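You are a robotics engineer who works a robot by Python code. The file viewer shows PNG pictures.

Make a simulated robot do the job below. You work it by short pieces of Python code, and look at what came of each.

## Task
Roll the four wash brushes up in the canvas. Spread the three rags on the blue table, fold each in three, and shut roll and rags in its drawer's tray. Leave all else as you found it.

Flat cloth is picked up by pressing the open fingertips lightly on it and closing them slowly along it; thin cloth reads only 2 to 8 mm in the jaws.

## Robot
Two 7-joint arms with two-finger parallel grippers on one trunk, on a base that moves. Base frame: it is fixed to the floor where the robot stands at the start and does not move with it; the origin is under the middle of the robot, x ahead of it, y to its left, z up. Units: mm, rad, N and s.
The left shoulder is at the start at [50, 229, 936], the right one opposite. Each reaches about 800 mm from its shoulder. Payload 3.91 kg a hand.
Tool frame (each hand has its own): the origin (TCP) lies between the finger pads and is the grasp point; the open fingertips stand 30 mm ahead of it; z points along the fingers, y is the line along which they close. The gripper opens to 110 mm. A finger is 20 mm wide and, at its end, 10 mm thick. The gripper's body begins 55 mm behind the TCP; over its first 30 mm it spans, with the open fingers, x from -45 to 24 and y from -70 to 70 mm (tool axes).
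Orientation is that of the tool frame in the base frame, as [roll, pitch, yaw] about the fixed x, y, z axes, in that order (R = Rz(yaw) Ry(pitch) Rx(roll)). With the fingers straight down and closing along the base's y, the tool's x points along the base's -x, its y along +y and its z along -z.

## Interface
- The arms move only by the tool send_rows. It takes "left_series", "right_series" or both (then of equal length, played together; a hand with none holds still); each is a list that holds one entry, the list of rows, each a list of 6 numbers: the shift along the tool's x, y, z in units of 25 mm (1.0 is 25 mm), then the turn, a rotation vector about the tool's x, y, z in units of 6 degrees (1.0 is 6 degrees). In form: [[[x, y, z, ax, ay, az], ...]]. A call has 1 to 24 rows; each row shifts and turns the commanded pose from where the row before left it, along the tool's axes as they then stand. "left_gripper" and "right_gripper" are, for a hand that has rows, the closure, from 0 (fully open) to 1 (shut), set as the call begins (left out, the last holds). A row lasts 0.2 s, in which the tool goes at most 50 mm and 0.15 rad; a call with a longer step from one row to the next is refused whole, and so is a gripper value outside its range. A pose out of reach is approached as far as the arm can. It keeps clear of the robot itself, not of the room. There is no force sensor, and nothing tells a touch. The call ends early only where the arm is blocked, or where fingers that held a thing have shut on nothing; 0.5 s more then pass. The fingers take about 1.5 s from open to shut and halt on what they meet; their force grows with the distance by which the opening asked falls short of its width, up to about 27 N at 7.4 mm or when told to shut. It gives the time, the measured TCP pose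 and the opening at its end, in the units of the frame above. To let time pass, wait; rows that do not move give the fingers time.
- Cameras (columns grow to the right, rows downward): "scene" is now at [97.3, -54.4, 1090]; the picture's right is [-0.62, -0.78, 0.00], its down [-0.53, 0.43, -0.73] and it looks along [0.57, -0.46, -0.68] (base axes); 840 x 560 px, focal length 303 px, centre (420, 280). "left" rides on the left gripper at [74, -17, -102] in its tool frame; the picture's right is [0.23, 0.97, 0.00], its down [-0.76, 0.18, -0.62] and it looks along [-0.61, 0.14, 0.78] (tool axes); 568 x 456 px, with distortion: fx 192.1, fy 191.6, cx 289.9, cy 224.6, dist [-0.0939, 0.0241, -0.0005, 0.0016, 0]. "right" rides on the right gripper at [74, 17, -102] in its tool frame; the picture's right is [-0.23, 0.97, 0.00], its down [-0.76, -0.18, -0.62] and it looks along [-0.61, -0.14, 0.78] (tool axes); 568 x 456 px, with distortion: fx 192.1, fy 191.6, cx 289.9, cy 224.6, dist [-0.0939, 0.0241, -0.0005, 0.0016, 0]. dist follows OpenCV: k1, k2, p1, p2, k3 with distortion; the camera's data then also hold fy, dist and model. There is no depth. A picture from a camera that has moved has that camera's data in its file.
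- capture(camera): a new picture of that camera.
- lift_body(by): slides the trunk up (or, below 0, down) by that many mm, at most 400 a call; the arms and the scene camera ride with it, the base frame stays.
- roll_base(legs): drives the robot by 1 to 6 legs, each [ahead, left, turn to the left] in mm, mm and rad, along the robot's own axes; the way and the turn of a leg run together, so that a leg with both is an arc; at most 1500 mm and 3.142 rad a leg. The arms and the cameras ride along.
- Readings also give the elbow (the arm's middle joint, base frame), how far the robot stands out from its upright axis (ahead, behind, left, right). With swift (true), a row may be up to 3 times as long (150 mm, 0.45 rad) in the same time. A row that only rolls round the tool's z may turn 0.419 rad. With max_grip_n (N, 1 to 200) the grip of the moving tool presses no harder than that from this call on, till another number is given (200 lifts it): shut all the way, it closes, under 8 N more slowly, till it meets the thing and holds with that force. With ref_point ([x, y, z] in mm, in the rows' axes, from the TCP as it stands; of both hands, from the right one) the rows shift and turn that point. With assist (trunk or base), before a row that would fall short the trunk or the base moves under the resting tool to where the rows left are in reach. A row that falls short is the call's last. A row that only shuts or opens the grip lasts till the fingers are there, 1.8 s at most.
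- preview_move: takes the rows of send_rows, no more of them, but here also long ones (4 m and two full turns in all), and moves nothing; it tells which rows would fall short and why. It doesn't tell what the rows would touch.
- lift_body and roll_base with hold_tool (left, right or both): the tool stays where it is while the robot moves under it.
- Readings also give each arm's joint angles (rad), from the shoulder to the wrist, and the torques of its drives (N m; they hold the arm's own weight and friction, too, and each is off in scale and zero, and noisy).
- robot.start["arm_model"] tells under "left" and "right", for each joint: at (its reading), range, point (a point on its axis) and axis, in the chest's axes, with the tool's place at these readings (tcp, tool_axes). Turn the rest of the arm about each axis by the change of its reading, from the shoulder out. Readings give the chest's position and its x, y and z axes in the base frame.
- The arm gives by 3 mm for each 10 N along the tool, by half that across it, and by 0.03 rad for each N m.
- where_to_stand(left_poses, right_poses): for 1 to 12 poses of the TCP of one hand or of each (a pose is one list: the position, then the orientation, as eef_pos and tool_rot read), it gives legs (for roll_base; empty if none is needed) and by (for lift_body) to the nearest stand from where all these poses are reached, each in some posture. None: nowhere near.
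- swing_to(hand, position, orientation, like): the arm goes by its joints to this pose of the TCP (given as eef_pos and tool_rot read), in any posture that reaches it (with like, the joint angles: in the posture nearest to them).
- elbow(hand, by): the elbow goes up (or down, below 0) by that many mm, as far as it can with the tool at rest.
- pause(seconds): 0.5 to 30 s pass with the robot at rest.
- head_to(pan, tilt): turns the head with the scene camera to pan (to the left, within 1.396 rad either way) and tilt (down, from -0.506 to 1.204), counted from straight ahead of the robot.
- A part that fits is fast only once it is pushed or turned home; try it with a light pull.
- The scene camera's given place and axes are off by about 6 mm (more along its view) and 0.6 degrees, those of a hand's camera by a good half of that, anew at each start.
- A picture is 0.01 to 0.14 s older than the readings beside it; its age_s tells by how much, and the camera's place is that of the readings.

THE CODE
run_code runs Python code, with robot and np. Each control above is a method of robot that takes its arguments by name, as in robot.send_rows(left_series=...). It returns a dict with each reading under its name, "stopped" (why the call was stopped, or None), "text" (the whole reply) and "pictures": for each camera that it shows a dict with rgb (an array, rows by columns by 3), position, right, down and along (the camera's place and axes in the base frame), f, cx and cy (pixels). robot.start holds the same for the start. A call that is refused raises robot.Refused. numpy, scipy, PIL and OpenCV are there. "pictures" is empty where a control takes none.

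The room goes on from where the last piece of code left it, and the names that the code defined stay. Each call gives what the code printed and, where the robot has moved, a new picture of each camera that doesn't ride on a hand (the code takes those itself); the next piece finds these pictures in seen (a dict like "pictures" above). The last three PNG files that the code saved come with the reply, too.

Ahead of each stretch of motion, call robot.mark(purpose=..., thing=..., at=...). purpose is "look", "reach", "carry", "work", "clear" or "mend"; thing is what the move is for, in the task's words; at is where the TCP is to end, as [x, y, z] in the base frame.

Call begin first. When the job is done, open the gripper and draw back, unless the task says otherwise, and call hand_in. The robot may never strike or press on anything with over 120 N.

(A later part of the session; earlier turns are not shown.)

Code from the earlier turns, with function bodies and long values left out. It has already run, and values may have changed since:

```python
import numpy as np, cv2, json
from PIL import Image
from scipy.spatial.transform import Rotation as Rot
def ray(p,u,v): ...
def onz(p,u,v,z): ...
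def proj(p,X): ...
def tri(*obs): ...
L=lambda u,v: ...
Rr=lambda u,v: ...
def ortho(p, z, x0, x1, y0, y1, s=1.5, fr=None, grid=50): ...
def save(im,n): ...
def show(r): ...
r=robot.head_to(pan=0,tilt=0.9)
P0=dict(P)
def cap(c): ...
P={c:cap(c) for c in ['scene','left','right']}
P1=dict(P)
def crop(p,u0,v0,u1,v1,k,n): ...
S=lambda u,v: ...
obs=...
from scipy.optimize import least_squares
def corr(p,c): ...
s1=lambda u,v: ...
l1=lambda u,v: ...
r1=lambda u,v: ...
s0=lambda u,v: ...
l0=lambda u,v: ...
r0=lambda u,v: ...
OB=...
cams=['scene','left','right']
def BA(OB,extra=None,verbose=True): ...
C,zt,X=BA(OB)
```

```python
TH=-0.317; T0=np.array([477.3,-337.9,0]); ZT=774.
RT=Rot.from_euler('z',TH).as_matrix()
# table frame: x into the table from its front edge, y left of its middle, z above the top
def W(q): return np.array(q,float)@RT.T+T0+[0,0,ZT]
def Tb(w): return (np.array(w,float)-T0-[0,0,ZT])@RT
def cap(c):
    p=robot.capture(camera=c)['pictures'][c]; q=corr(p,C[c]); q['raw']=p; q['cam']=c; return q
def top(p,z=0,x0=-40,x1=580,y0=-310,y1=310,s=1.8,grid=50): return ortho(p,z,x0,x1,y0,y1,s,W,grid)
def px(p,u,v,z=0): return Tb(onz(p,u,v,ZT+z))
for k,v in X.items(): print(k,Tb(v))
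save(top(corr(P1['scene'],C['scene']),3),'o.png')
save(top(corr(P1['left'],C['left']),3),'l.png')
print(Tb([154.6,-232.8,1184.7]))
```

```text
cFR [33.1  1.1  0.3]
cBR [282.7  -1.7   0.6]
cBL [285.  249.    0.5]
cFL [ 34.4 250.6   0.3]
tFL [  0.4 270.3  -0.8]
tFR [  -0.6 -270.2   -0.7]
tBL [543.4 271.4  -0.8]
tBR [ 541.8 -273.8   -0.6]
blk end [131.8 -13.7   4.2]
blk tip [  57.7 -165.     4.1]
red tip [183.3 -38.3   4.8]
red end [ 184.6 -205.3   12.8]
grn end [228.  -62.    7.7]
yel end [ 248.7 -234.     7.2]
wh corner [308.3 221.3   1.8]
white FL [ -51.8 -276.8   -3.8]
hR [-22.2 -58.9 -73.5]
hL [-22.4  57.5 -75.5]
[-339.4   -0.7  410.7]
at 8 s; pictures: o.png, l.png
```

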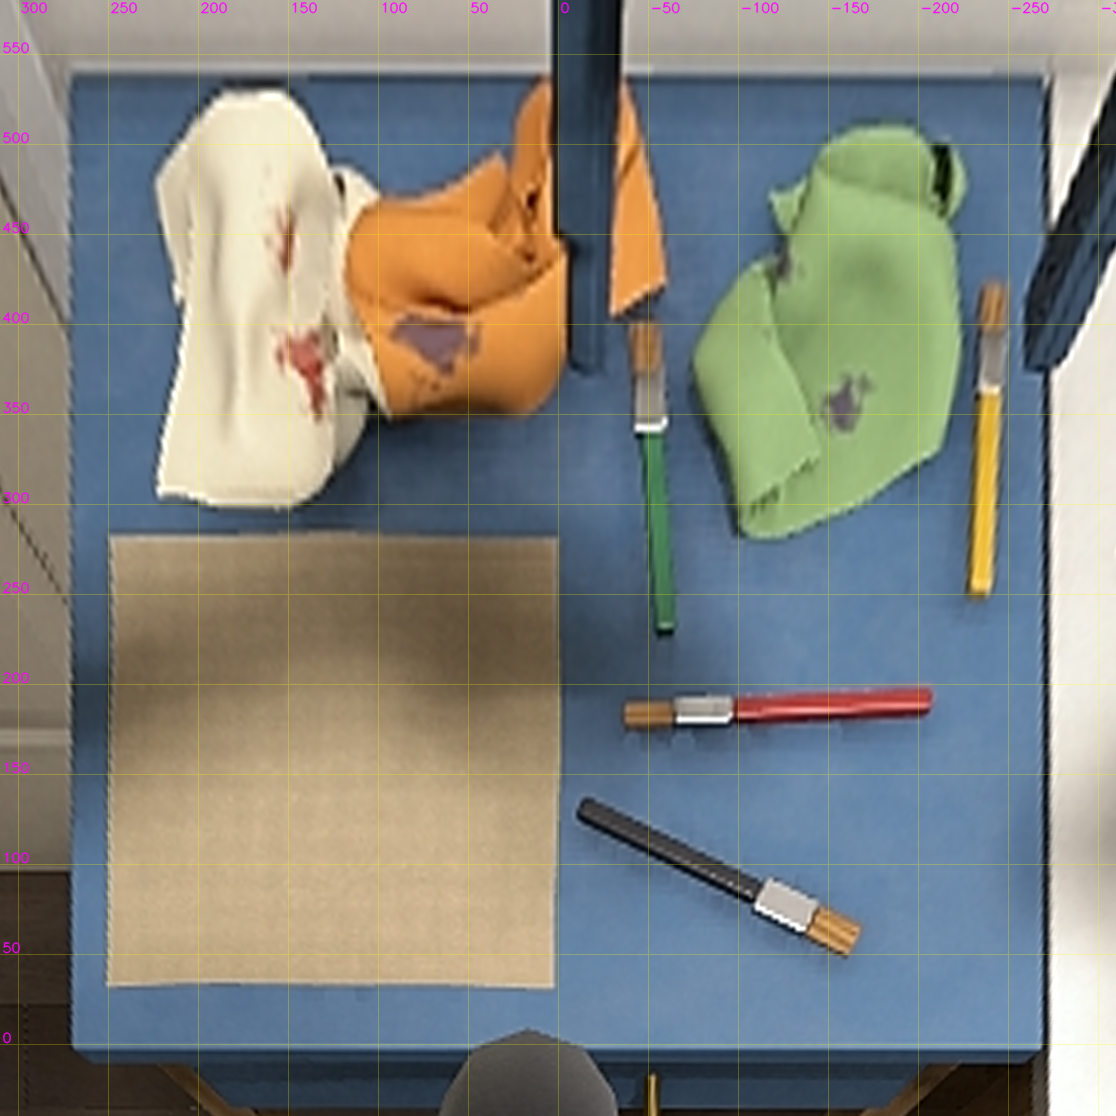

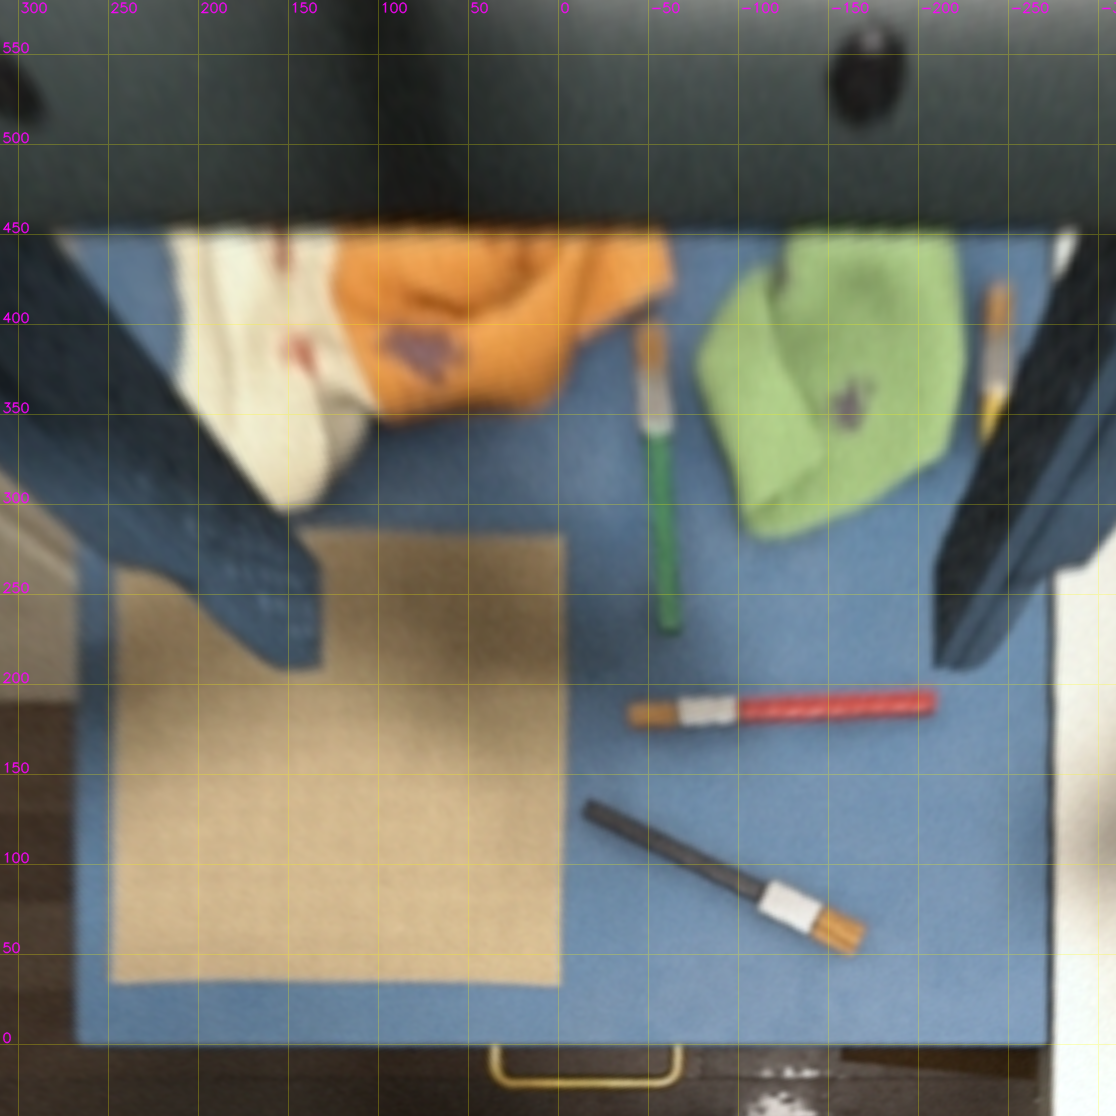

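```python
AM=robot.start['arm_model']
ST={'r':r}
def rd():
    ST['r']=robot.capture(camera='scene'); return ST['r']
r=rd(); print([k for k in r.keys()])
def fk(h,q,full=False):
    m=AM[h];R=np.eye(3);t=np.zeros(3);pts=[];axs=[]
    for i in range(7):
        a=np.array(m['axis'][i],float);a/=np.linalg.norm(a);p=np.array(m['point'][i],float)
        pts.append(R@p+t);axs.append(R@a)
        Ri=Rot.from_rotvec(a*(q[i]-m['at'][i])).as_matrix()
        t=t+R@(p-Ri@p);R=R@Ri
    p=R@np.array(m['tcp'])+t;Rt=R@np.array(m['tool_axes']).T
    return (p,Rt,np.array(pts),np.array(axs)) if full else (p,Rt)
def chest(r=None):
    r=r or ST['r']; return np.array(r['chest position']),np.array(r['chest axes']).T
def ik(h,pT,RTool,q0,dch=(0,0,0),w=0.02):
    c,A=chest(); c=c+RT@np.array(dch,float)
    p=A.T@(W(pT)-c);Rg=A.T@RT@RTool
    rg=np.array(AM[h]['range']);q0=np.clip(q0,rg[:,0]+1e-3,rg[:,1]-1e-3)
    def f(q):
        a,B=fk(h,q);return np.r_[(a-p)/10,Rot.from_matrix(Rg.T@B).as_rotvec()*20,w*(q-q0)]
    s=least_squares(f,q0,bounds=(rg[:,0],rg[:,1]))
    return s.x,np.linalg.norm(s.fun[:3])*10,np.degrees(np.linalg.norm(s.fun[3:6])/20)
RD=np.diag([-1.,1,-1])
def ori(yaw=0,fwd=0,side=0,pitch=0):
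    # yaw about vertical; pitch: fingers lean along own heading; then fwd: fingers lean to +x, side: fingers lean to +y (degrees, table axes)
    return (Rot.from_euler('x',side,degrees=True)*Rot.from_euler('y',-fwd,degrees=True)*Rot.from_euler('z',yaw,degrees=True)*Rot.from_euler('y',-pitch,degrees=True)).as_matrix()@RD
def meas(h,r=None):
    r=r or ST['r']; return Tb(r[h+'_eef_pos']),RT.T@Rot.from_euler('xyz',r[h+'_tool_rot']).as_matrix()
def tip(h,r=None):
    p,R=meas(h,r); return p+R[:,2]*30
np.set_printoptions(precision=2)
print(r['text'])
```

```text
['stopped', 'text', 'taken', 'pictures']
taken
at 8 s; pictures: none, as the robot has not moved
```

```python
ST['r']={'left_eef_pos':[521.3,-431.1,1090.1],'left_tool_rot':[-3.14,0.003,2.819],'left_gripper_width':109.9,'left_joint angles':[1.45,-0.054,-1.119,1.468,1.384,-2.007,1.443],
'right_eef_pos':[364.6,-667.9,1092.6],'right_tool_rot':[3.14,0.005,2.831],'right_gripper_width':109.9,'right_joint angles':[0.986,1.33,-0.559,2.161,-1.433,2.005,-2.354],
'chest position':[154.6,-232.8,1184.7],'chest axes':[[0.9508,-0.3098,0.0],[0.3098,0.9508,0.0],[0,0,1.0]]}
Q={h:np.array(ST['r'][h+'_joint angles']) for h in ['left','right']}
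for h in Q:
    c,A=chest();p,R=fk(h,Q[h]);print(h,Tb(c+A@p),meas(h)[0])
qr=Q['right'];qf=qr.copy();qf[4]+=np.pi;qf[5]*=-1;qf[6]+=np.pi
print(fk('right',qr),fk('right',qf))
def test(h,tp,R,q0,dch=(0,0,0)):
    p=np.array(tp,float)-R[:,2]*30
    q,e,a=ik(h,p,R,q0,dch); c,A=chest()
    el=Tb(c+RT@np.array(dch,float)+A@fk(h,q,True)[2][3])
    print(h,tp,'q',q,'err %.1f %.1f'%(e,a),'elbow',el.round()); return q
for q0 in (qr,qf):
    print('--')
    for tp,R in [([90,-100,0],ori(64)),([90,-100,0],ori(-116)),([190,125,0],ori(90,pitch=20)),([190,125,0],ori(-90,pitch=-20)),([188,-120,0],ori(90,pitch=20)),([188,-120,0],ori(-90,pitch=-20)),([330,-237,0],ori(0,pitch=20)),([270,60,0],ori(90,fwd=10,side=15))]:
        test('right',tp,R,q0)
print('--')
for tp,R in [([310,-55,0],ori(0,pitch=30)),([190,125,0],ori(-90,pitch=30)),([190,125,0],ori(90,pitch=30)),([270,190,0],ori(-90,fwd=10))]:
    test('left',tp,R,Q['left'])
pv=robot.preview_move(right_series=[[[0,0,2,0,0,0]]]);print(pv)
```

```text
left [ 70.38 -74.95 316.24] [ 70.86 -74.84 316.1 ]
right [  -4.61 -348.23  318.19] [  -4.22 -348.69  318.6 ]
(array([ 334.07, -348.18,  -92.51]), array([[-1.  , -0.01,  0.  ],
       [-0.01,  1.  ,  0.  ],
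       [-0.  ,  0.  , -1.  ]])) (array([ 333.99, -348.3 ,  -92.5 ]), array([[-1.  , -0.01,  0.  ],
       [-0.01,  1.  ,  0.  ],
       [-0.  ,  0.  , -1.  ]]))
--
right [90, -100, 0] q [ 1.35  0.48 -1.89  1.65 -1.82  1.17 -3.  ] err 0.0 0.0 elbow [ -13. -355.  341.]
right [90, -100, 0] q [ 0.57  0.32 -0.83  1.65 -2.51  1.81 -0.28] err 0.0 0.0 elbow [-116. -312.  166.]
right [190, 125, 0] q [ 1.6  -0.19 -2.46  1.22 -1.57  0.32 -3.  ] err 28.2 17.6 elbow [  13. -157.  405.]
right [190, 125, 0] q [ 0.98 -0.22 -1.02  0.65 -2.17  1.23 -0.88] err 0.0 0.0 elbow [ -35. -144.  253.]
right [188, -120, 0] q [ 1.71  0.37 -2.57  1.6  -1.97  0.22 -3.  ] err 25.0 18.1 elbow [   4. -332.  434.]
right [188, -120, 0] q [ 0.77  0.4  -0.83  1.24 -2.06  1.42 -1.05] err 0.0 0.0 elbow [ -77. -338.  211.]
right [330, -237, 0] q [ 1.05  0.36 -1.11  0.77 -2.22  1.06 -2.75] err 0.0 0.0 elbow [ -27. -320.  270.]
right [270, 60, 0] q [ 1.6  -0.16 -2.57  1.1  -1.65  0.3  -3.  ] err 28.9 16.8 elbow [  16. -170.  403.]
--
right [90, -100, 0] q [ 0.89  0.49 -1.29  1.65  0.98 -1.55 -0.03] err 0.0 0.0 elbow [ -64. -357.  238.]
right [90, -100, 0] q [ 0.57  0.32 -0.83  1.65  0.63 -1.81  2.86] err 0.0 0.0 elbow [-116. -312.  166.]
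right [190, 125, 0] q [ 1.05 -0.19 -1.22  0.65  1.17 -1.17 -0.84] err 0.0 0.0 elbow [ -25. -151.  266.]
right [190, 125, 0] q [ 0.98 -0.22 -1.02  0.65  0.97 -1.23  2.27] err 0.0 0.0 elbow [ -35. -144.  253.]
right [188, -120, 0] q [ 0.89  0.48 -1.07  1.24  1.26 -1.3  -0.99] err 0.0 0.0 elbow [ -63. -357.  240.]
right [188, -120, 0] q [ 0.77  0.4  -0.83  1.24  1.08 -1.42  2.09] err 0.0 0.0 elbow [ -77. -338.  211.]
right [330, -237, 0] q [ 1.05  0.36 -1.11  0.77  0.92 -1.06  0.39] err 0.0 0.0 elbow [ -27. -320.  270.]
right [270, 60, 0] q [ 1.13 -0.2  -1.22  0.41  1.13 -1.05 -0.99] err 0.0 0.0 elbow [ -15. -148.  288.]
--
left [310, -55, 0] q [ 1.15 -0.31 -1.58  0.36  0.87 -0.88  0.94] err 0.0 0.0 elbow [-26. 115. 292.]
left [190, 125, 0] q [ 0.85  0.52 -1.02  1.19  1.44 -1.22 -1.16] err 0.0 0.0 elbow [-76. 369. 235.]
left [190, 125, 0] q [ 1.09  0.04 -1.46  0.88  0.8  -1.74  2.44] err 0.0 0.0 elbow [-14. 222. 269.]
left [270, 190, 0] q [ 1.17  0.41 -1.46  0.97  1.19 -1.17 -0.96] err 0.0 0.0 elbow [-20. 333. 297.]
{'stopped': None, 'text': 'every row is in reach', 'every row is in reach': '', 'pictures': {}}
at 8 s; pictures: scene
```

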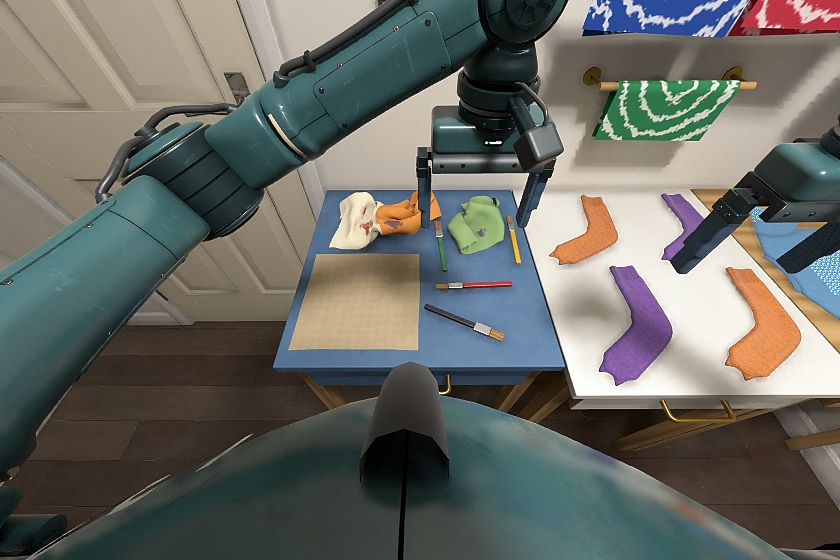

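```python
from scipy.spatial.transform import Slerp
CMD={h:meas(h) for h in ['left','right']}   # commanded TCP pose, table frame
def sync(h=None):
    for k in ([h] if h else ['left','right']): CMD[k]=meas(k)
def ctip(h): p,R=CMD[h]; return p+R[:,2]*30
def rpy(R): return Rot.from_matrix(RT@R).as_euler('xyz').tolist()
def plan(paths,v=200,w=0.65,blend=25):
    # paths: {hand:[(tip,R[,speed]),...]} fingertip waypoints, same count per hand
    hs=list(paths);n=len(paths[hs[0]]);N=40
    u=np.linspace(0,n,n*N+1);dens={};dt=np.zeros(n*N)
    for h in hs:
        tp=[ctip(h)];Rs=[CMD[h][1]];vs=[]
        for wp in paths[h]:
            tp.append(np.array(wp[0],float) if wp[0] is not None else tp[-1]);Rs.append(wp[1] if len(wp)>1 and wp[1] is not None else Rs[-1]);vs.append(wp[2] if len(wp)>2 else v)
        tp=np.array(tp)
        pos=np.stack([np.interp(u,np.arange(n+1),tp[:,k]) for k in range(3)],1)
        for i in range(1,n):
            l0=np.linalg.norm(tp[i]-tp[i-1]);l1=np.linalg.norm(tp[i+1]-tp[i])
            if blend>0 and l0>1 and l1>1:
                a=int(N*min(.45,blend/l0));b=int(N*min(.45,blend/l1))
                if a>0 and b>0:
                    A_,B_=pos[i*N-a].copy(),pos[i*N+b].copy()
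                    t=np.r_[np.linspace(0,.5,a+1),np.linspace(.5,1,b+1)[1:]][:,None]
                    pos[i*N-a:i*N+b+1]=(1-t)**2*A_+2*t*(1-t)*tp[i]+t*t*B_
        Rr_=Slerp(np.arange(n+1),Rot.from_matrix(np.array(Rs)))(u)
        tcp=pos-Rr_.as_matrix()[:,:,2]*30
        d=np.linalg.norm(np.diff(tcp,axis=0),axis=1);d2=np.linalg.norm(np.diff(pos,axis=0),axis=1);an=(Rr_[:-1].inv()*Rr_[1:]).magnitude()
        dt=np.maximum(dt,np.maximum(np.maximum(d/240,d2/np.repeat(vs,N)),an/w));dens[h]=(tcp,Rr_)
    t=np.r_[0,np.cumsum(dt+1e-7)];m=max(1,int(np.ceil(t[-1]/.2-1e-3)))
    ts=np.linspace(0,t[-1],m+1)[1:];out={}
    for h in hs:
        tcp,Rr_=dens[h]
        pp=np.stack([np.interp(ts,t,tcp[:,k]) for k in range(3)],1)
        out[h]=list(zip(pp,Slerp(t,Rr_)(np.minimum(ts,t[-1])).as_matrix()))
    return out
def torows(h,poses):
    p,R=CMD[h];rows=[]
    for q,Rq in poses:
        rows.append([float(x) for x in np.r_[R.T@(q-p)/25,np.degrees(Rot.from_matrix(R.T@Rq).as_rotvec())/6]]);p,R=q,Rq
    return rows
def report(hs=('left','right')):
    r=ST['r']
    for h in hs:
        p,R=meas(h);print(' ',h,'tip',tip(h).round(1),'dev',(tip(h)-ctip(h)).round(1),'ang %.1f'%np.degrees(Rot.from_matrix(R.T@CMD[h][1]).magnitude()),'open',r[h+'_gripper_width'],'q',np.array(r[h+'_joint angles']).round(2))
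def play(pl,grip={},force=None,quiet=False):
    hs=list(pl);m=len(pl[hs[0]]);k=int(np.ceil(m/24));cuts=np.linspace(0,m,k+1).round().astype(int)
    for a,b in zip(cuts[:-1],cuts[1:]):
        kw={h+'_series':[torows(h,pl[h][a:b])] for h in hs}
        if a==0:
            for h,g in grip.items(): kw[h+'_gripper']=float(np.clip(1-g/110,0,1))
            if force: kw['max_grip_n']=force
        r=robot.send_rows(**kw);ST['r']=r
        for h in hs: CMD[h]=pl[h][b-1]
        bad=r['stopped'] or any(np.linalg.norm(meas(h)[0]-CMD[h][0])>12 for h in hs)
        if bad:
            print('STOP',r['stopped'],r['text'][:600]);report(hs);raise RuntimeError('stopped')
    if not quiet: report(hs)
    return r
def check(pl,verbose=True):
    ok=True
    for h in pl:
        q=np.array(ST['r'][h+'_joint angles']);worst=0;qs=[]
        for p,R in pl[h]:
            q,e,a=ik(h,p,R,q);worst=max(worst,e,a);qs.append(q)
        qs=np.array(qs)
        if verbose: print('check',h,'rows',len(qs),'worst %.1f'%worst,'qend',q.round(2),'q4min %.2f'%qs[:,3].min())
        ok&=worst<1.5
    return ok
def go(left=None,right=None,gl=None,gr=None,force=None,v=200,w=0.65,blend=25,chk=True,quiet=False):
    paths={h:x for h,x in (('left',left),('right',right)) if x is not None}
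    pl=plan(paths,v,w,blend)
    if chk and not check(pl,False): check(pl); raise RuntimeError('not in reach')
    return play(pl,{h:g for h,g in (('left',gl),('right',gr)) if g is not None},force,quiet)
def grip(gl=None,gr=None,force=None,n=1,quiet=False):
    g={h:x for h,x in (('left',gl),('right',gr)) if x is not None}
    return play({h:[CMD[h]]*n for h in g},g,force,quiet)
def mark(purpose,thing,tp): robot.mark(purpose=purpose,thing=thing,at=[float(x) for x in W(np.array(tp,float)+[0,0,30])])
Rb=ori(-116,pitch=10)
test('left',[94.7,-89.4,2],Rb,Q['left']);test('left',[180,125,2],ori(-90,pitch=10),Q['left'])
tb=np.array([94.7,-89.4,3])
mark('reach','black wash brush',tb)
go(left=[(tb-Rb[:,2]*45,Rb)],gl=36)
pl_=cap('left');crop(pl_,100,60,460,330,4,'l.png');save(top(pl_,5,0,200,-220,30,4,10),'o.png')
```

```text
left [94.7, -89.4, 2] q [ 1.1   0.02 -1.53  1.19  1.25 -1.31 -0.85] err 0.0 0.0 elbow [-13. 214. 270.]
left [180, 125, 2] q [ 1.06  0.49 -1.36  1.29  1.28 -1.29 -0.82] err 0.0 0.0 elbow [-42. 358. 275.]
  left tip [ 98.3 -83.1  47. ] dev [ 0.2 -0.7 -0.4] ang 0.1 open 36.3 q [ 1.2   0.06 -1.54  1.29  1.33 -1.36 -0.81]
at 12 s; pictures: scene, l.png, o.png
```

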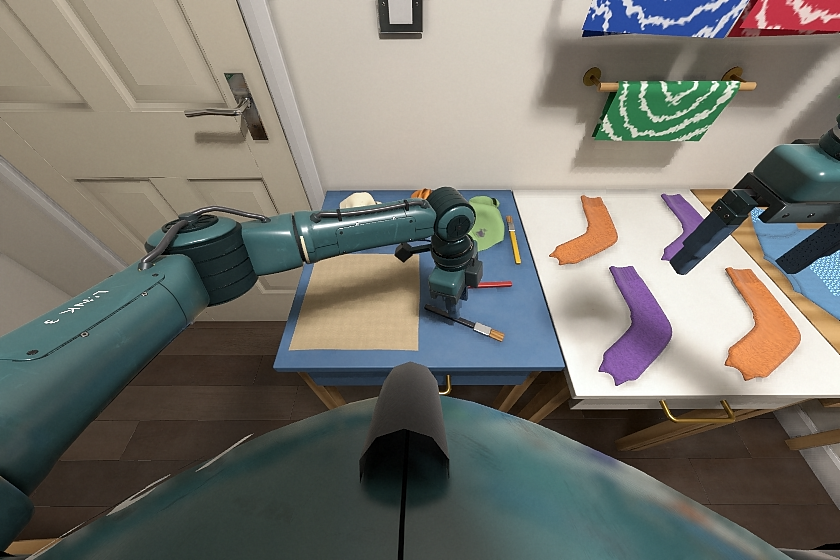

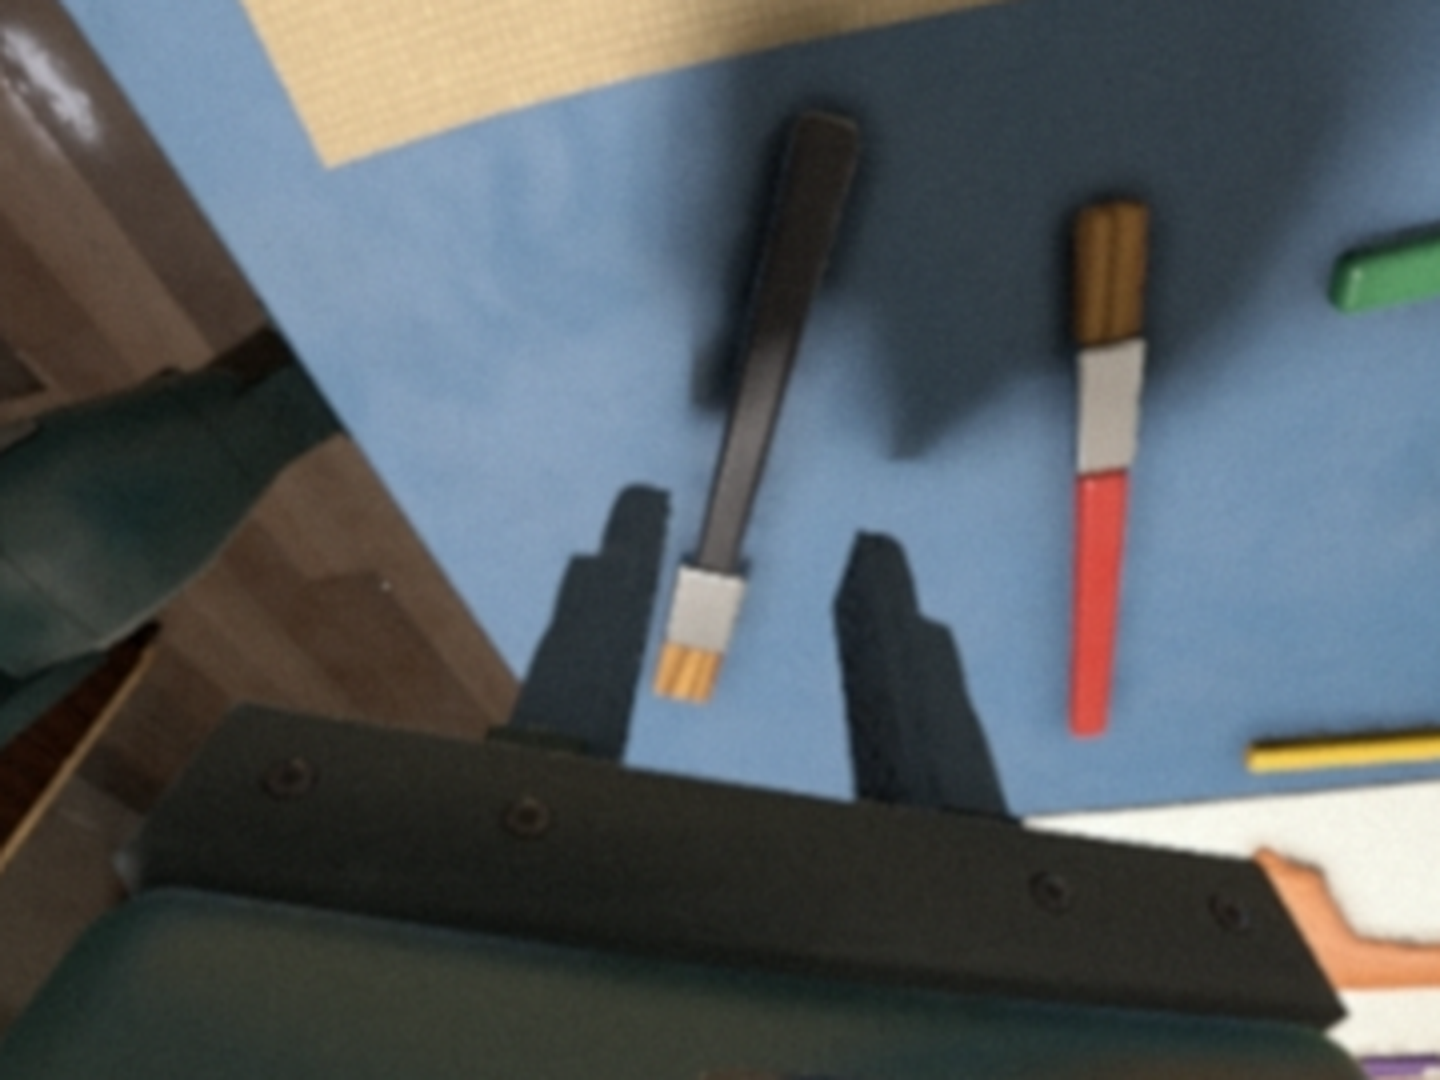

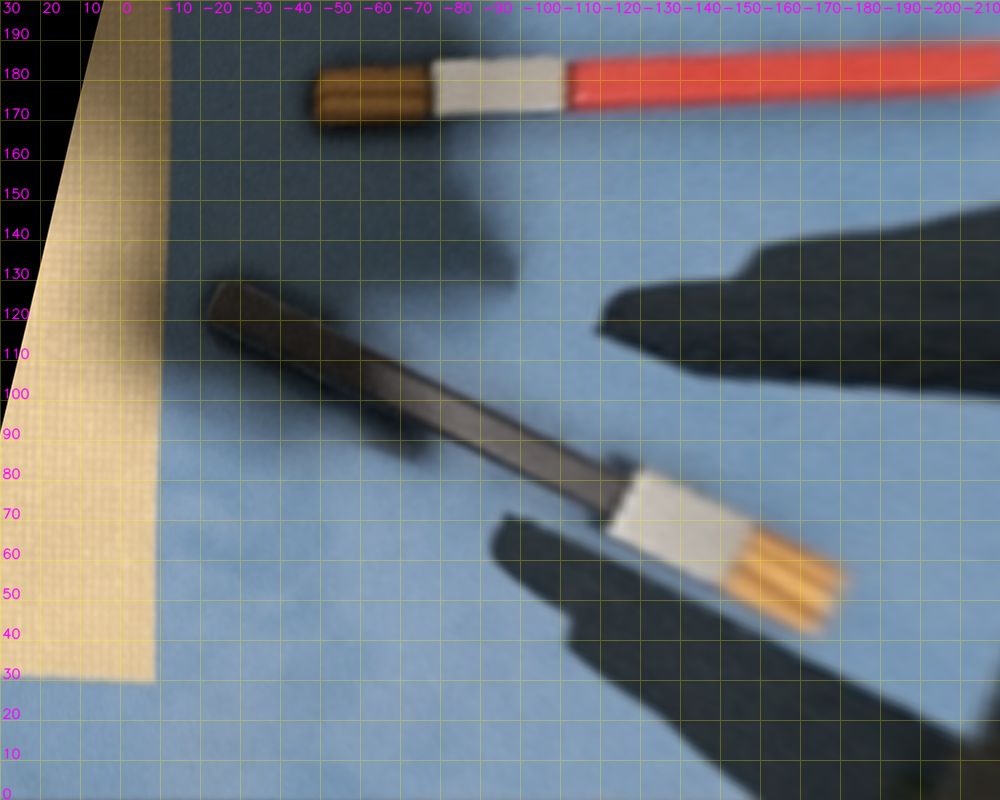

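```python
pA=pl_['raw']
lA=lambda u,v:('left',pA,100+(u+.5)/4-.5,60+(v+.5)/4-.5)
OB['cFR'][1].append(lA(328,168));OB['blk end'][1].append(lA(826,115));OB['blk tip'][1].append(lA(684,698));OB['red tip'][1].append(lA(1112,205));OB['red end'][1].append(lA(1088,735));OB['grn end'][1].append(lA(1340,283));OB['yel end'][1].append(lA(1250,757))
C2,zt2,X2=BA(OB)
for k,v in X2.items(): print(k,Tb(v))
p,R=meas('left')
for sx in (10,-10):
    for sy in (-18,18):
        uv=proj(pl_,W(p+R@[sx,sy,30]))[0];print(sx,sy,(uv-[100,60]+.5)*4)
print(Tb(pl_['position']))
for n,uv,z in [('cFR',(328,168),1),('end',(826,115),7),('tip',(684,698),5),('ferr',(712,572),8)]:
    print(n,px(pl_,*lA(*uv)[2:],z))
print(ST['r']['left_joint torques'],ST['r']['chest position'],ST['r']['robot x, y, heading'])
```

```text
cost 28.94148624273673 zt 776.1247668422417 sd 2.864624656033387
scene [ 3.96  0.05 13.28] [-4.02  1.72  2.37] (0.1deg)
left [ 1.32 -0.67 -7.05] [0.32 0.85 0.13] (0.1deg)
right [-2.24 -1.72 -2.86] [ 0.82 -2.36 -0.57] (0.1deg)
cFR [28.94 -1.85  3.04]
cBR [277.12  -4.65   3.39]
cBL [279.23 244.8    3.22]
cFL [ 30.14 246.83   3.06]
tFL [ -3.71 266.54   1.92]
tFR [  -4.94 -272.27    2.14]
tBL [535.45 266.62   2.  ]
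tBR [ 534.48 -275.74    2.23]
blk end [126.41 -16.19   7.3 ]
blk tip [  52.61 -167.29    8.91]
red tip [177.14 -41.18   8.09]
red end [ 182.52 -208.93   12.07]
grn end [222.86 -64.42  10.5 ]
yel end [ 242.11 -235.7    11.29]
wh corner [302.43 217.27   4.45]
white FL [ -56.12 -278.48   -0.54]
hR [-26.65 -61.58 -70.08]
hL [-26.76  54.54 -72.29]
10 -18 [669.31 475.66]
10 18 [852.82 514.35]
-10 -18 [653.69 564.34]
-10 18 [824.35 597.55]
[126.51  10.61 165.77]
cFR [27.49 -9.26  1.  ]
end [124.67 -22.7    7.  ]
tip [  50.22 -178.23    5.  ]
ferr [  75.9  -122.94    8.  ]
[12.89, -2.76, 6.09, 2.62, 0.06, 0.16, 0.09] [154.5, -232.8, 1185.3] [149.5, -234.8, -0.316]
at 12 s; pictures: none, as the robot has not moved
```

```python
tb=np.array([88.5,-98.5,5.])
mark('reach','black wash brush',tb)
go(left=[(tb+[1,2,14],Rb,100),(tb,Rb,30)])
print(ST['r']['left_joint torques'])
pl_=cap('left');crop(pl_,180,100,400,300,5,'l.png')
```

```text
left tip [ 89.  -99.2   6.8] dev [ 0.5 -0.7  1.8] ang 0.2 open 36.3 q [ 1.14 -0.   -1.59  1.2   1.3  -1.28 -0.82]
[11.09, -1.94, 4.99, 3.14, -0.11, 0.36, 0.04]
at 13 s; pictures: scene, l.png
```

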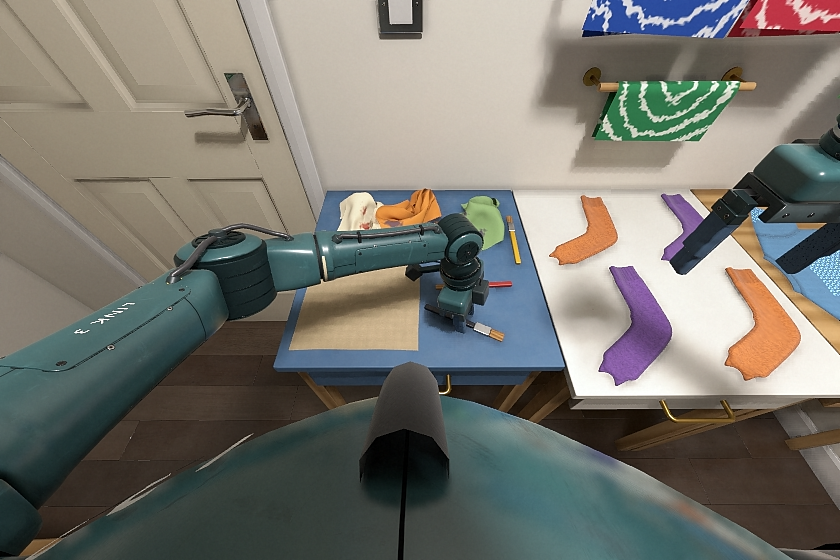

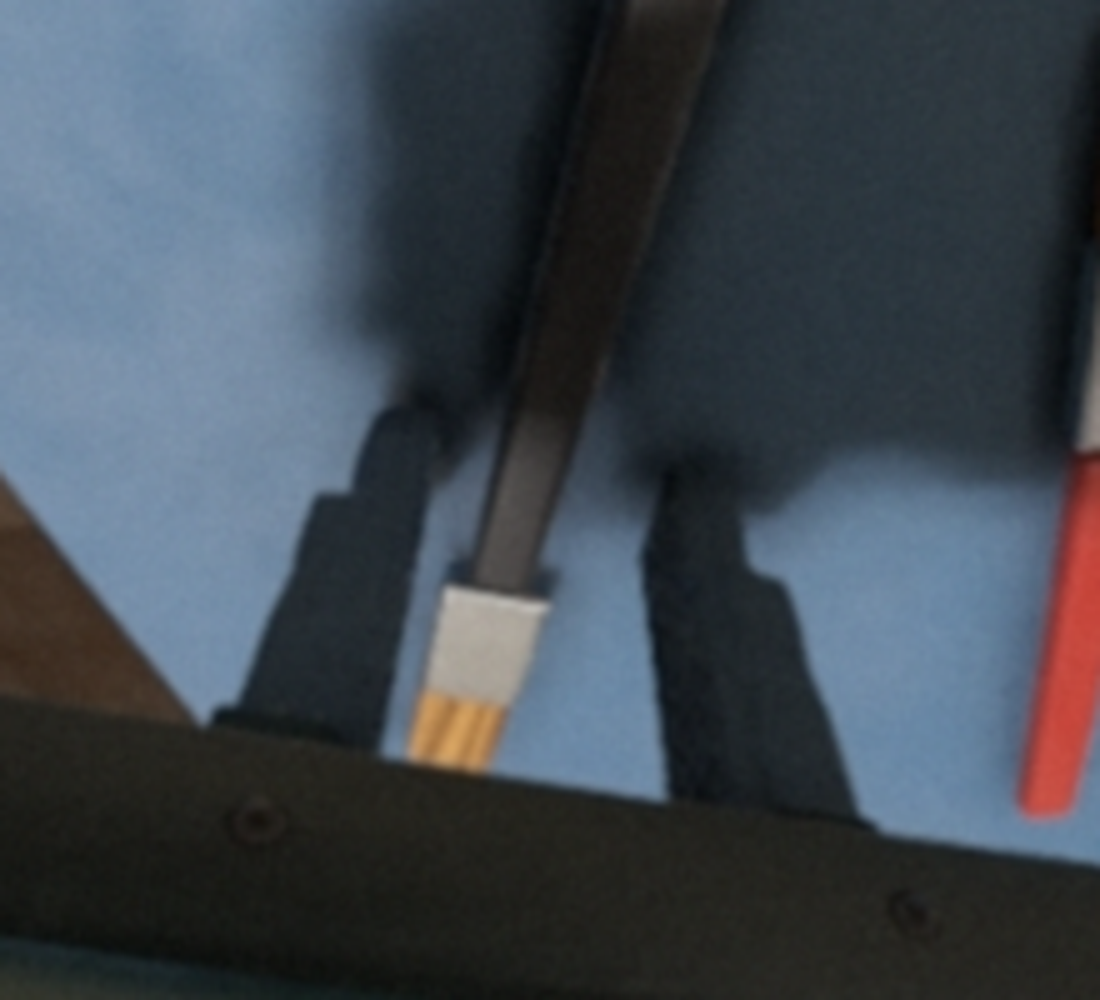

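```python
def reframe(dx,dy,dz):
    global T0,ZT
    T0=T0+RT@np.array([dx,dy,0.]);ZT+=dz
    for h in CMD: CMD[h]=(CMD[h][0]-[dx,dy,dz],CMD[h][1])
reframe(-4,-3,5)
C=C2
go(left=[(ctip('left')+[0,0,2.8],Rb,15)],gl=0,force=15)
grip(gl=0,n=1)
pl_=cap('left');crop(pl_,180,60,400,300,4,'l.png')
ps=corr(P1['scene'],C['scene']);save(top(ps,1),'o.png')
```

```text
left tip [ 93.2 -96.4   2.9] dev [ 0.7 -0.9  0.1] ang 0.3 open 11.8 q [ 1.14 -0.01 -1.59  1.19  1.31 -1.28 -0.83]
  left tip [ 93.2 -96.5   2.9] dev [ 0.7 -1.   0.1] ang 0.3 open 11.5 q [ 1.14 -0.01 -1.59  1.19  1.31 -1.28 -0.83]
at 15 s; pictures: scene, l.png, o.png
```

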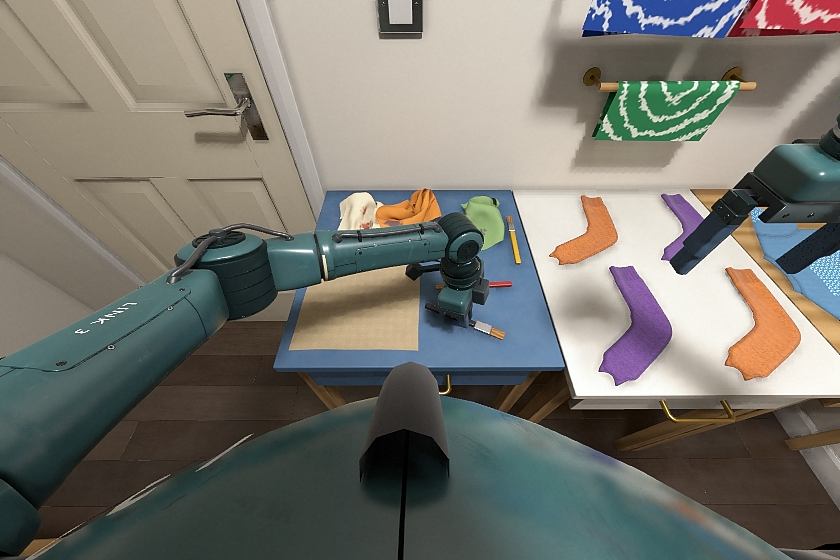

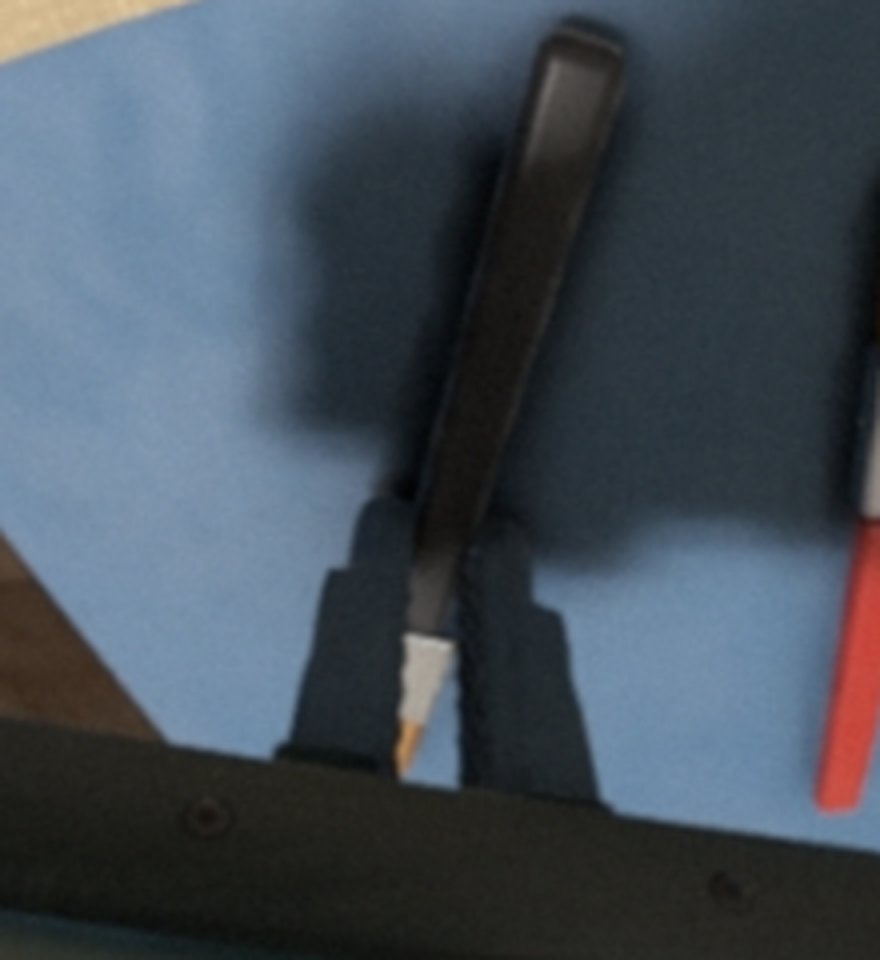

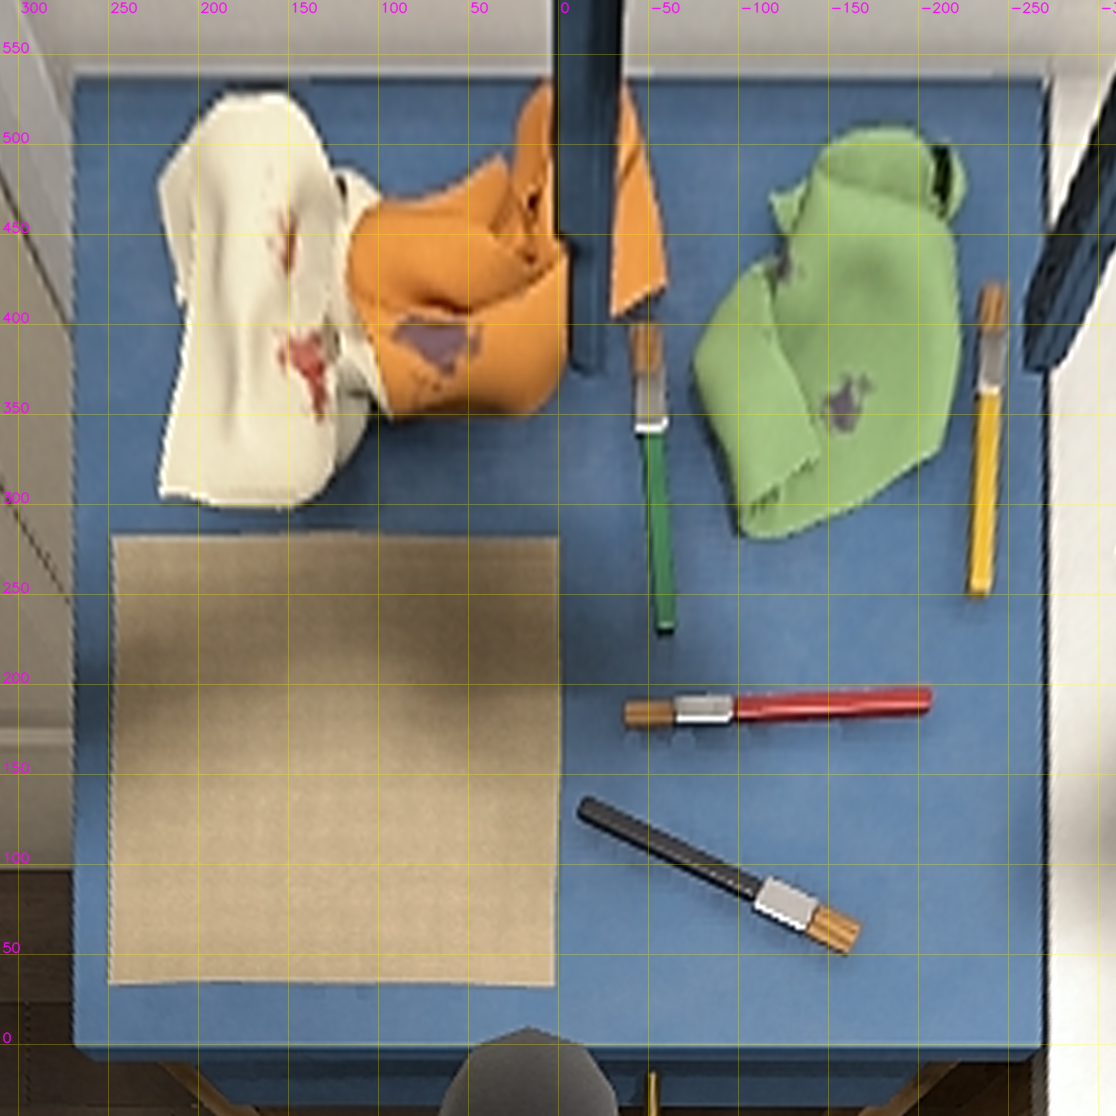

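```python
Rp=ori(-90,pitch=10)
tp=np.array([198,121,7.])
mark('carry','black wash brush',tp)
go(left=[(ctip('left')+[5,10,45],Rb,150),(tp+[0,-10,40],Rp),(tp+[0,0,8],Rp,100),(tp,Rp,30)])
print(ST['r']['left_joint torques'])
pl_=cap('left');crop(pl_,60,0,520,330,3,'l.png');save(top(pl_,1,20,320,-50,280,3,20),'o.png')
```

```text
left tip [198.4 120.    7.3] dev [ 0.4 -1.   0.3] ang 0.2 open 11.1 q [ 1.16  0.46 -1.48  1.22  1.38 -1.24 -0.83]
[13.47, -0.32, 6.18, 2.64, 0.13, 0.2, 0.01]
at 18 s; pictures: scene, l.png, o.png
```

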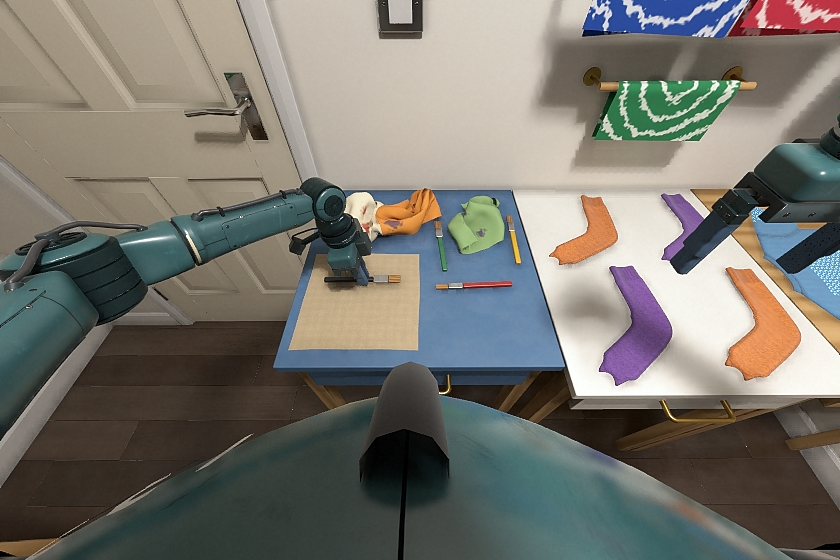

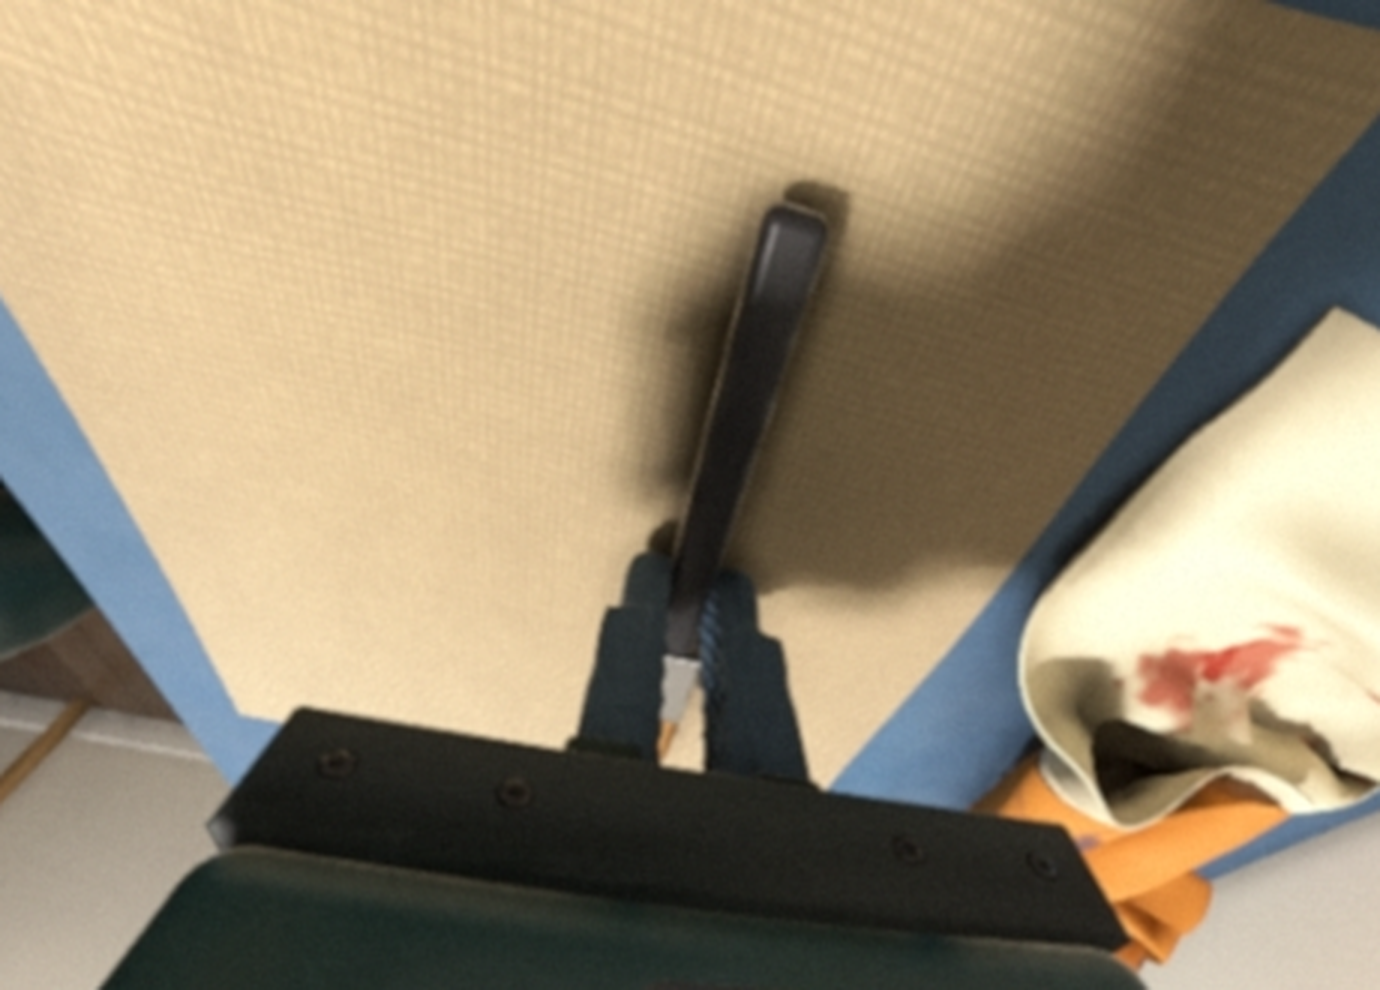

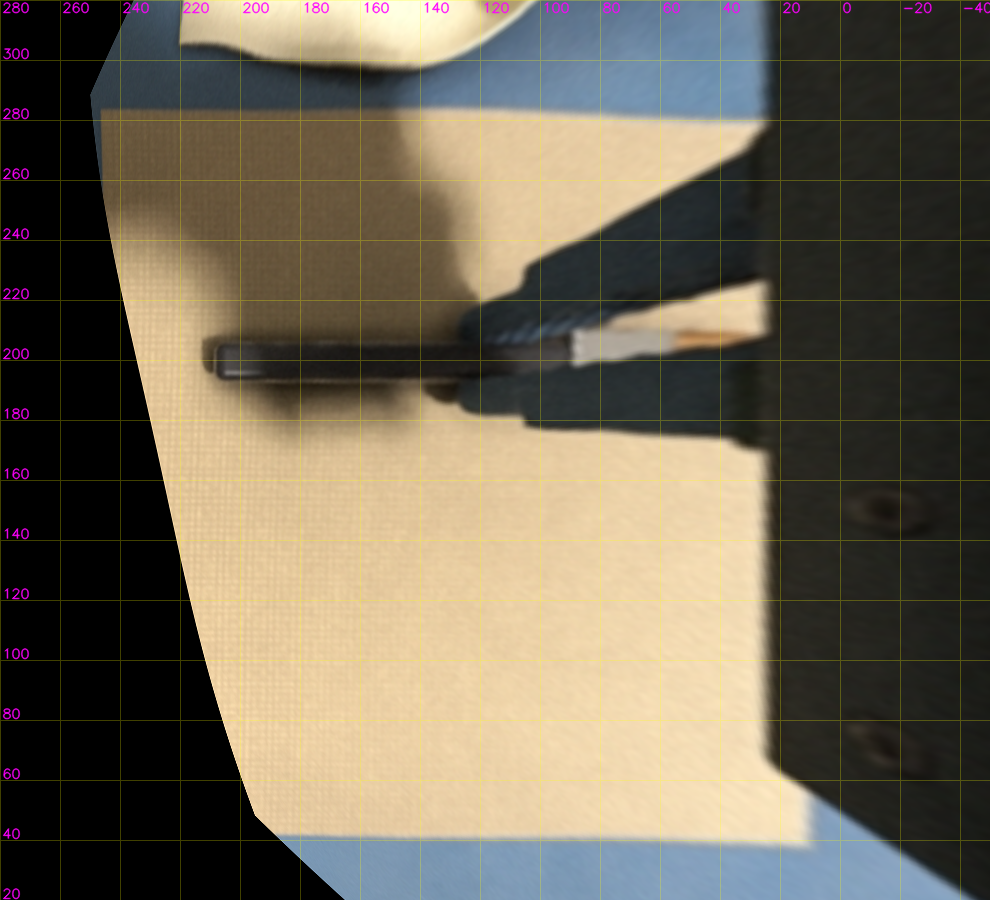

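```python
mark('carry','black wash brush',[198,122,3])
go(left=[([198,122,3],Rp,25)])
print(ST['r']['left_joint torques'])
mark('clear','black wash brush',[200,190,120])
grip(gl=24)
go(left=[([198,126,35],Rp,120),([200,190,120],ori(-45,pitch=20))],gl=32)
Rr0=ori(92,pitch=10)
tr=np.array([186,-122,3.])
q=test('right',tr-Rr0[:,2]*50,Rr0,np.array([0.95,0.48,-1.3,1.3,1.26,-1.3,-0.99]))
mark('reach','red wash brush',tr)
try:
    r=robot.swing_to(hand='right',position=W(tr-Rr0[:,2]*110).tolist(),orientation=rpy(Rr0),like=q.tolist());ST['r']=r
    sync('right');report();print(r['text'])
except robot.Refused as e: print('refused',e)
```

```text
left tip [198.1 120.4   2.9] dev [ 0.1 -1.6 -0.1] ang 0.2 open 11.1 q [ 1.15  0.45 -1.48  1.21  1.38 -1.24 -0.83]
[13.84, 0.72, 5.89, 2.86, 0.03, 0.26, 0.04]
  left tip [198.1 120.6   3. ] dev [ 0.1 -1.4 -0. ] ang 0.2 open 24.1 q [ 1.15  0.45 -1.48  1.21  1.38 -1.24 -0.83]
  left tip [200.5 188.6 120.4] dev [ 0.5 -1.4  0.4] ang 0.2 open 32.2 q [ 1.21  0.82 -1.32  1.66  1.32 -1.22  0.02]
right [ 186.3  -130.68   52.24] q [ 1.08  0.53 -1.24  1.38  1.28 -1.43 -0.83] err 0.0 0.0 elbow [ -37. -368.  282.]
  left tip [200.3 188.6 120.1] dev [ 0.3 -1.4  0.1] ang 0.3 open 32.2 q [ 1.21  0.82 -1.32  1.66  1.32 -1.22  0.02]
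  right tip [ 186.1 -136.    82.2] dev [0. 0. 0.] ang 0.0 open 109.9 q [ 1.1   0.55 -1.18  1.43  1.28 -1.52 -0.82]
time_s: 26.9
left_eef_pos: [717.0, -213.6, 927.3]
left_tool_rot: [3.14, 0.349, 2.033]
left_gripper_width: 32.2
left_joint angles: [1.21, 0.822, -1.323, 1.665, 1.319, -1.223, 0.021]
left_joint torques: [12.11, 1.43, 7.26, 2.62, -0.01, 0.38, 0.05]
left_elbow: [541.1, 106.9, 1110.0]
right_eef_pos: [605.6, -531.6, 890.8]
right_tool_rot: [-3.141, 0.171, -1.85]
right_gripper_width: 109.9
right_joint angles: [1.096, 0.55, -1.176, 1.428, 1.279, -1.518, -0.82]
right_joint torques: [14.88, 1.03, 5.96, 2.77, 0.19, 0.15, 0.0]
right_elbow: [320.8, -682.1, 1067.1]
trunk travel left (down, up): [-405.0, 98.0]
robot x, y, heading: [149.5, -234.8, -0.316]
stands out: [590.0, 300.0, 510.0, 450.0]
chest position: [154.6, -233.2, 1185.0]
chest axes: [[0.9508, -0.3098, 0.0], [0.3098, 0.9508, 0.0001], [0.0, 0.0, 1.0]]
head pan, tilt: [0.0, 0.901]
at 27 s; pictures: scene
```

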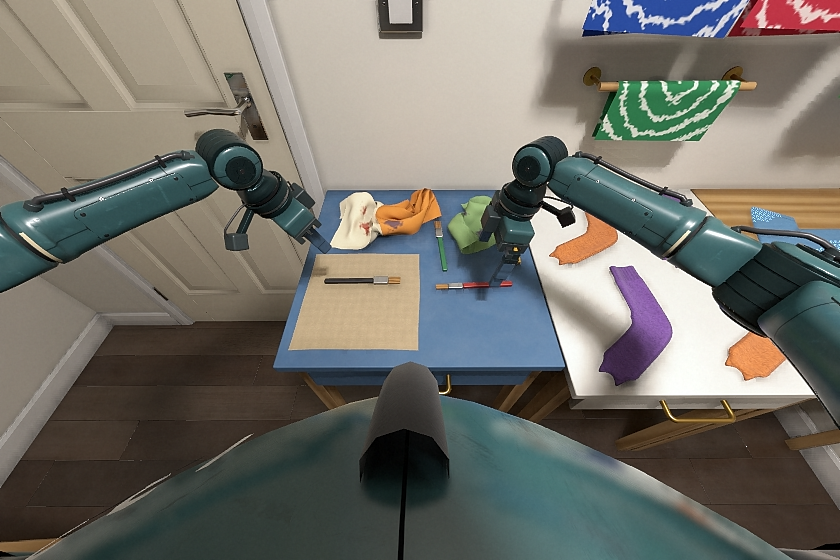

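```python
pR1=cap('right')
Rr0=ori(92,pitch=14)
go(right=[(tr-Rr0[:,2]*24,Rr0,100)],gr=34)
pR2=cap('right')
crop(pR1,60,0,520,330,3,'l.png');crop(pR2,60,0,520,330,3,'r.png');save(top(pR2,7,100,300,-260,20,4,10),'o.png')
```

```text
right tip [ 186.6 -127.4   25.1] dev [ 0.4  0.4 -1.2] ang 0.2 open 39.2 q [ 0.99  0.52 -1.17  1.33  1.27 -1.38 -0.91]
at 28 s; pictures: scene, l.png, r.png, o.png
```

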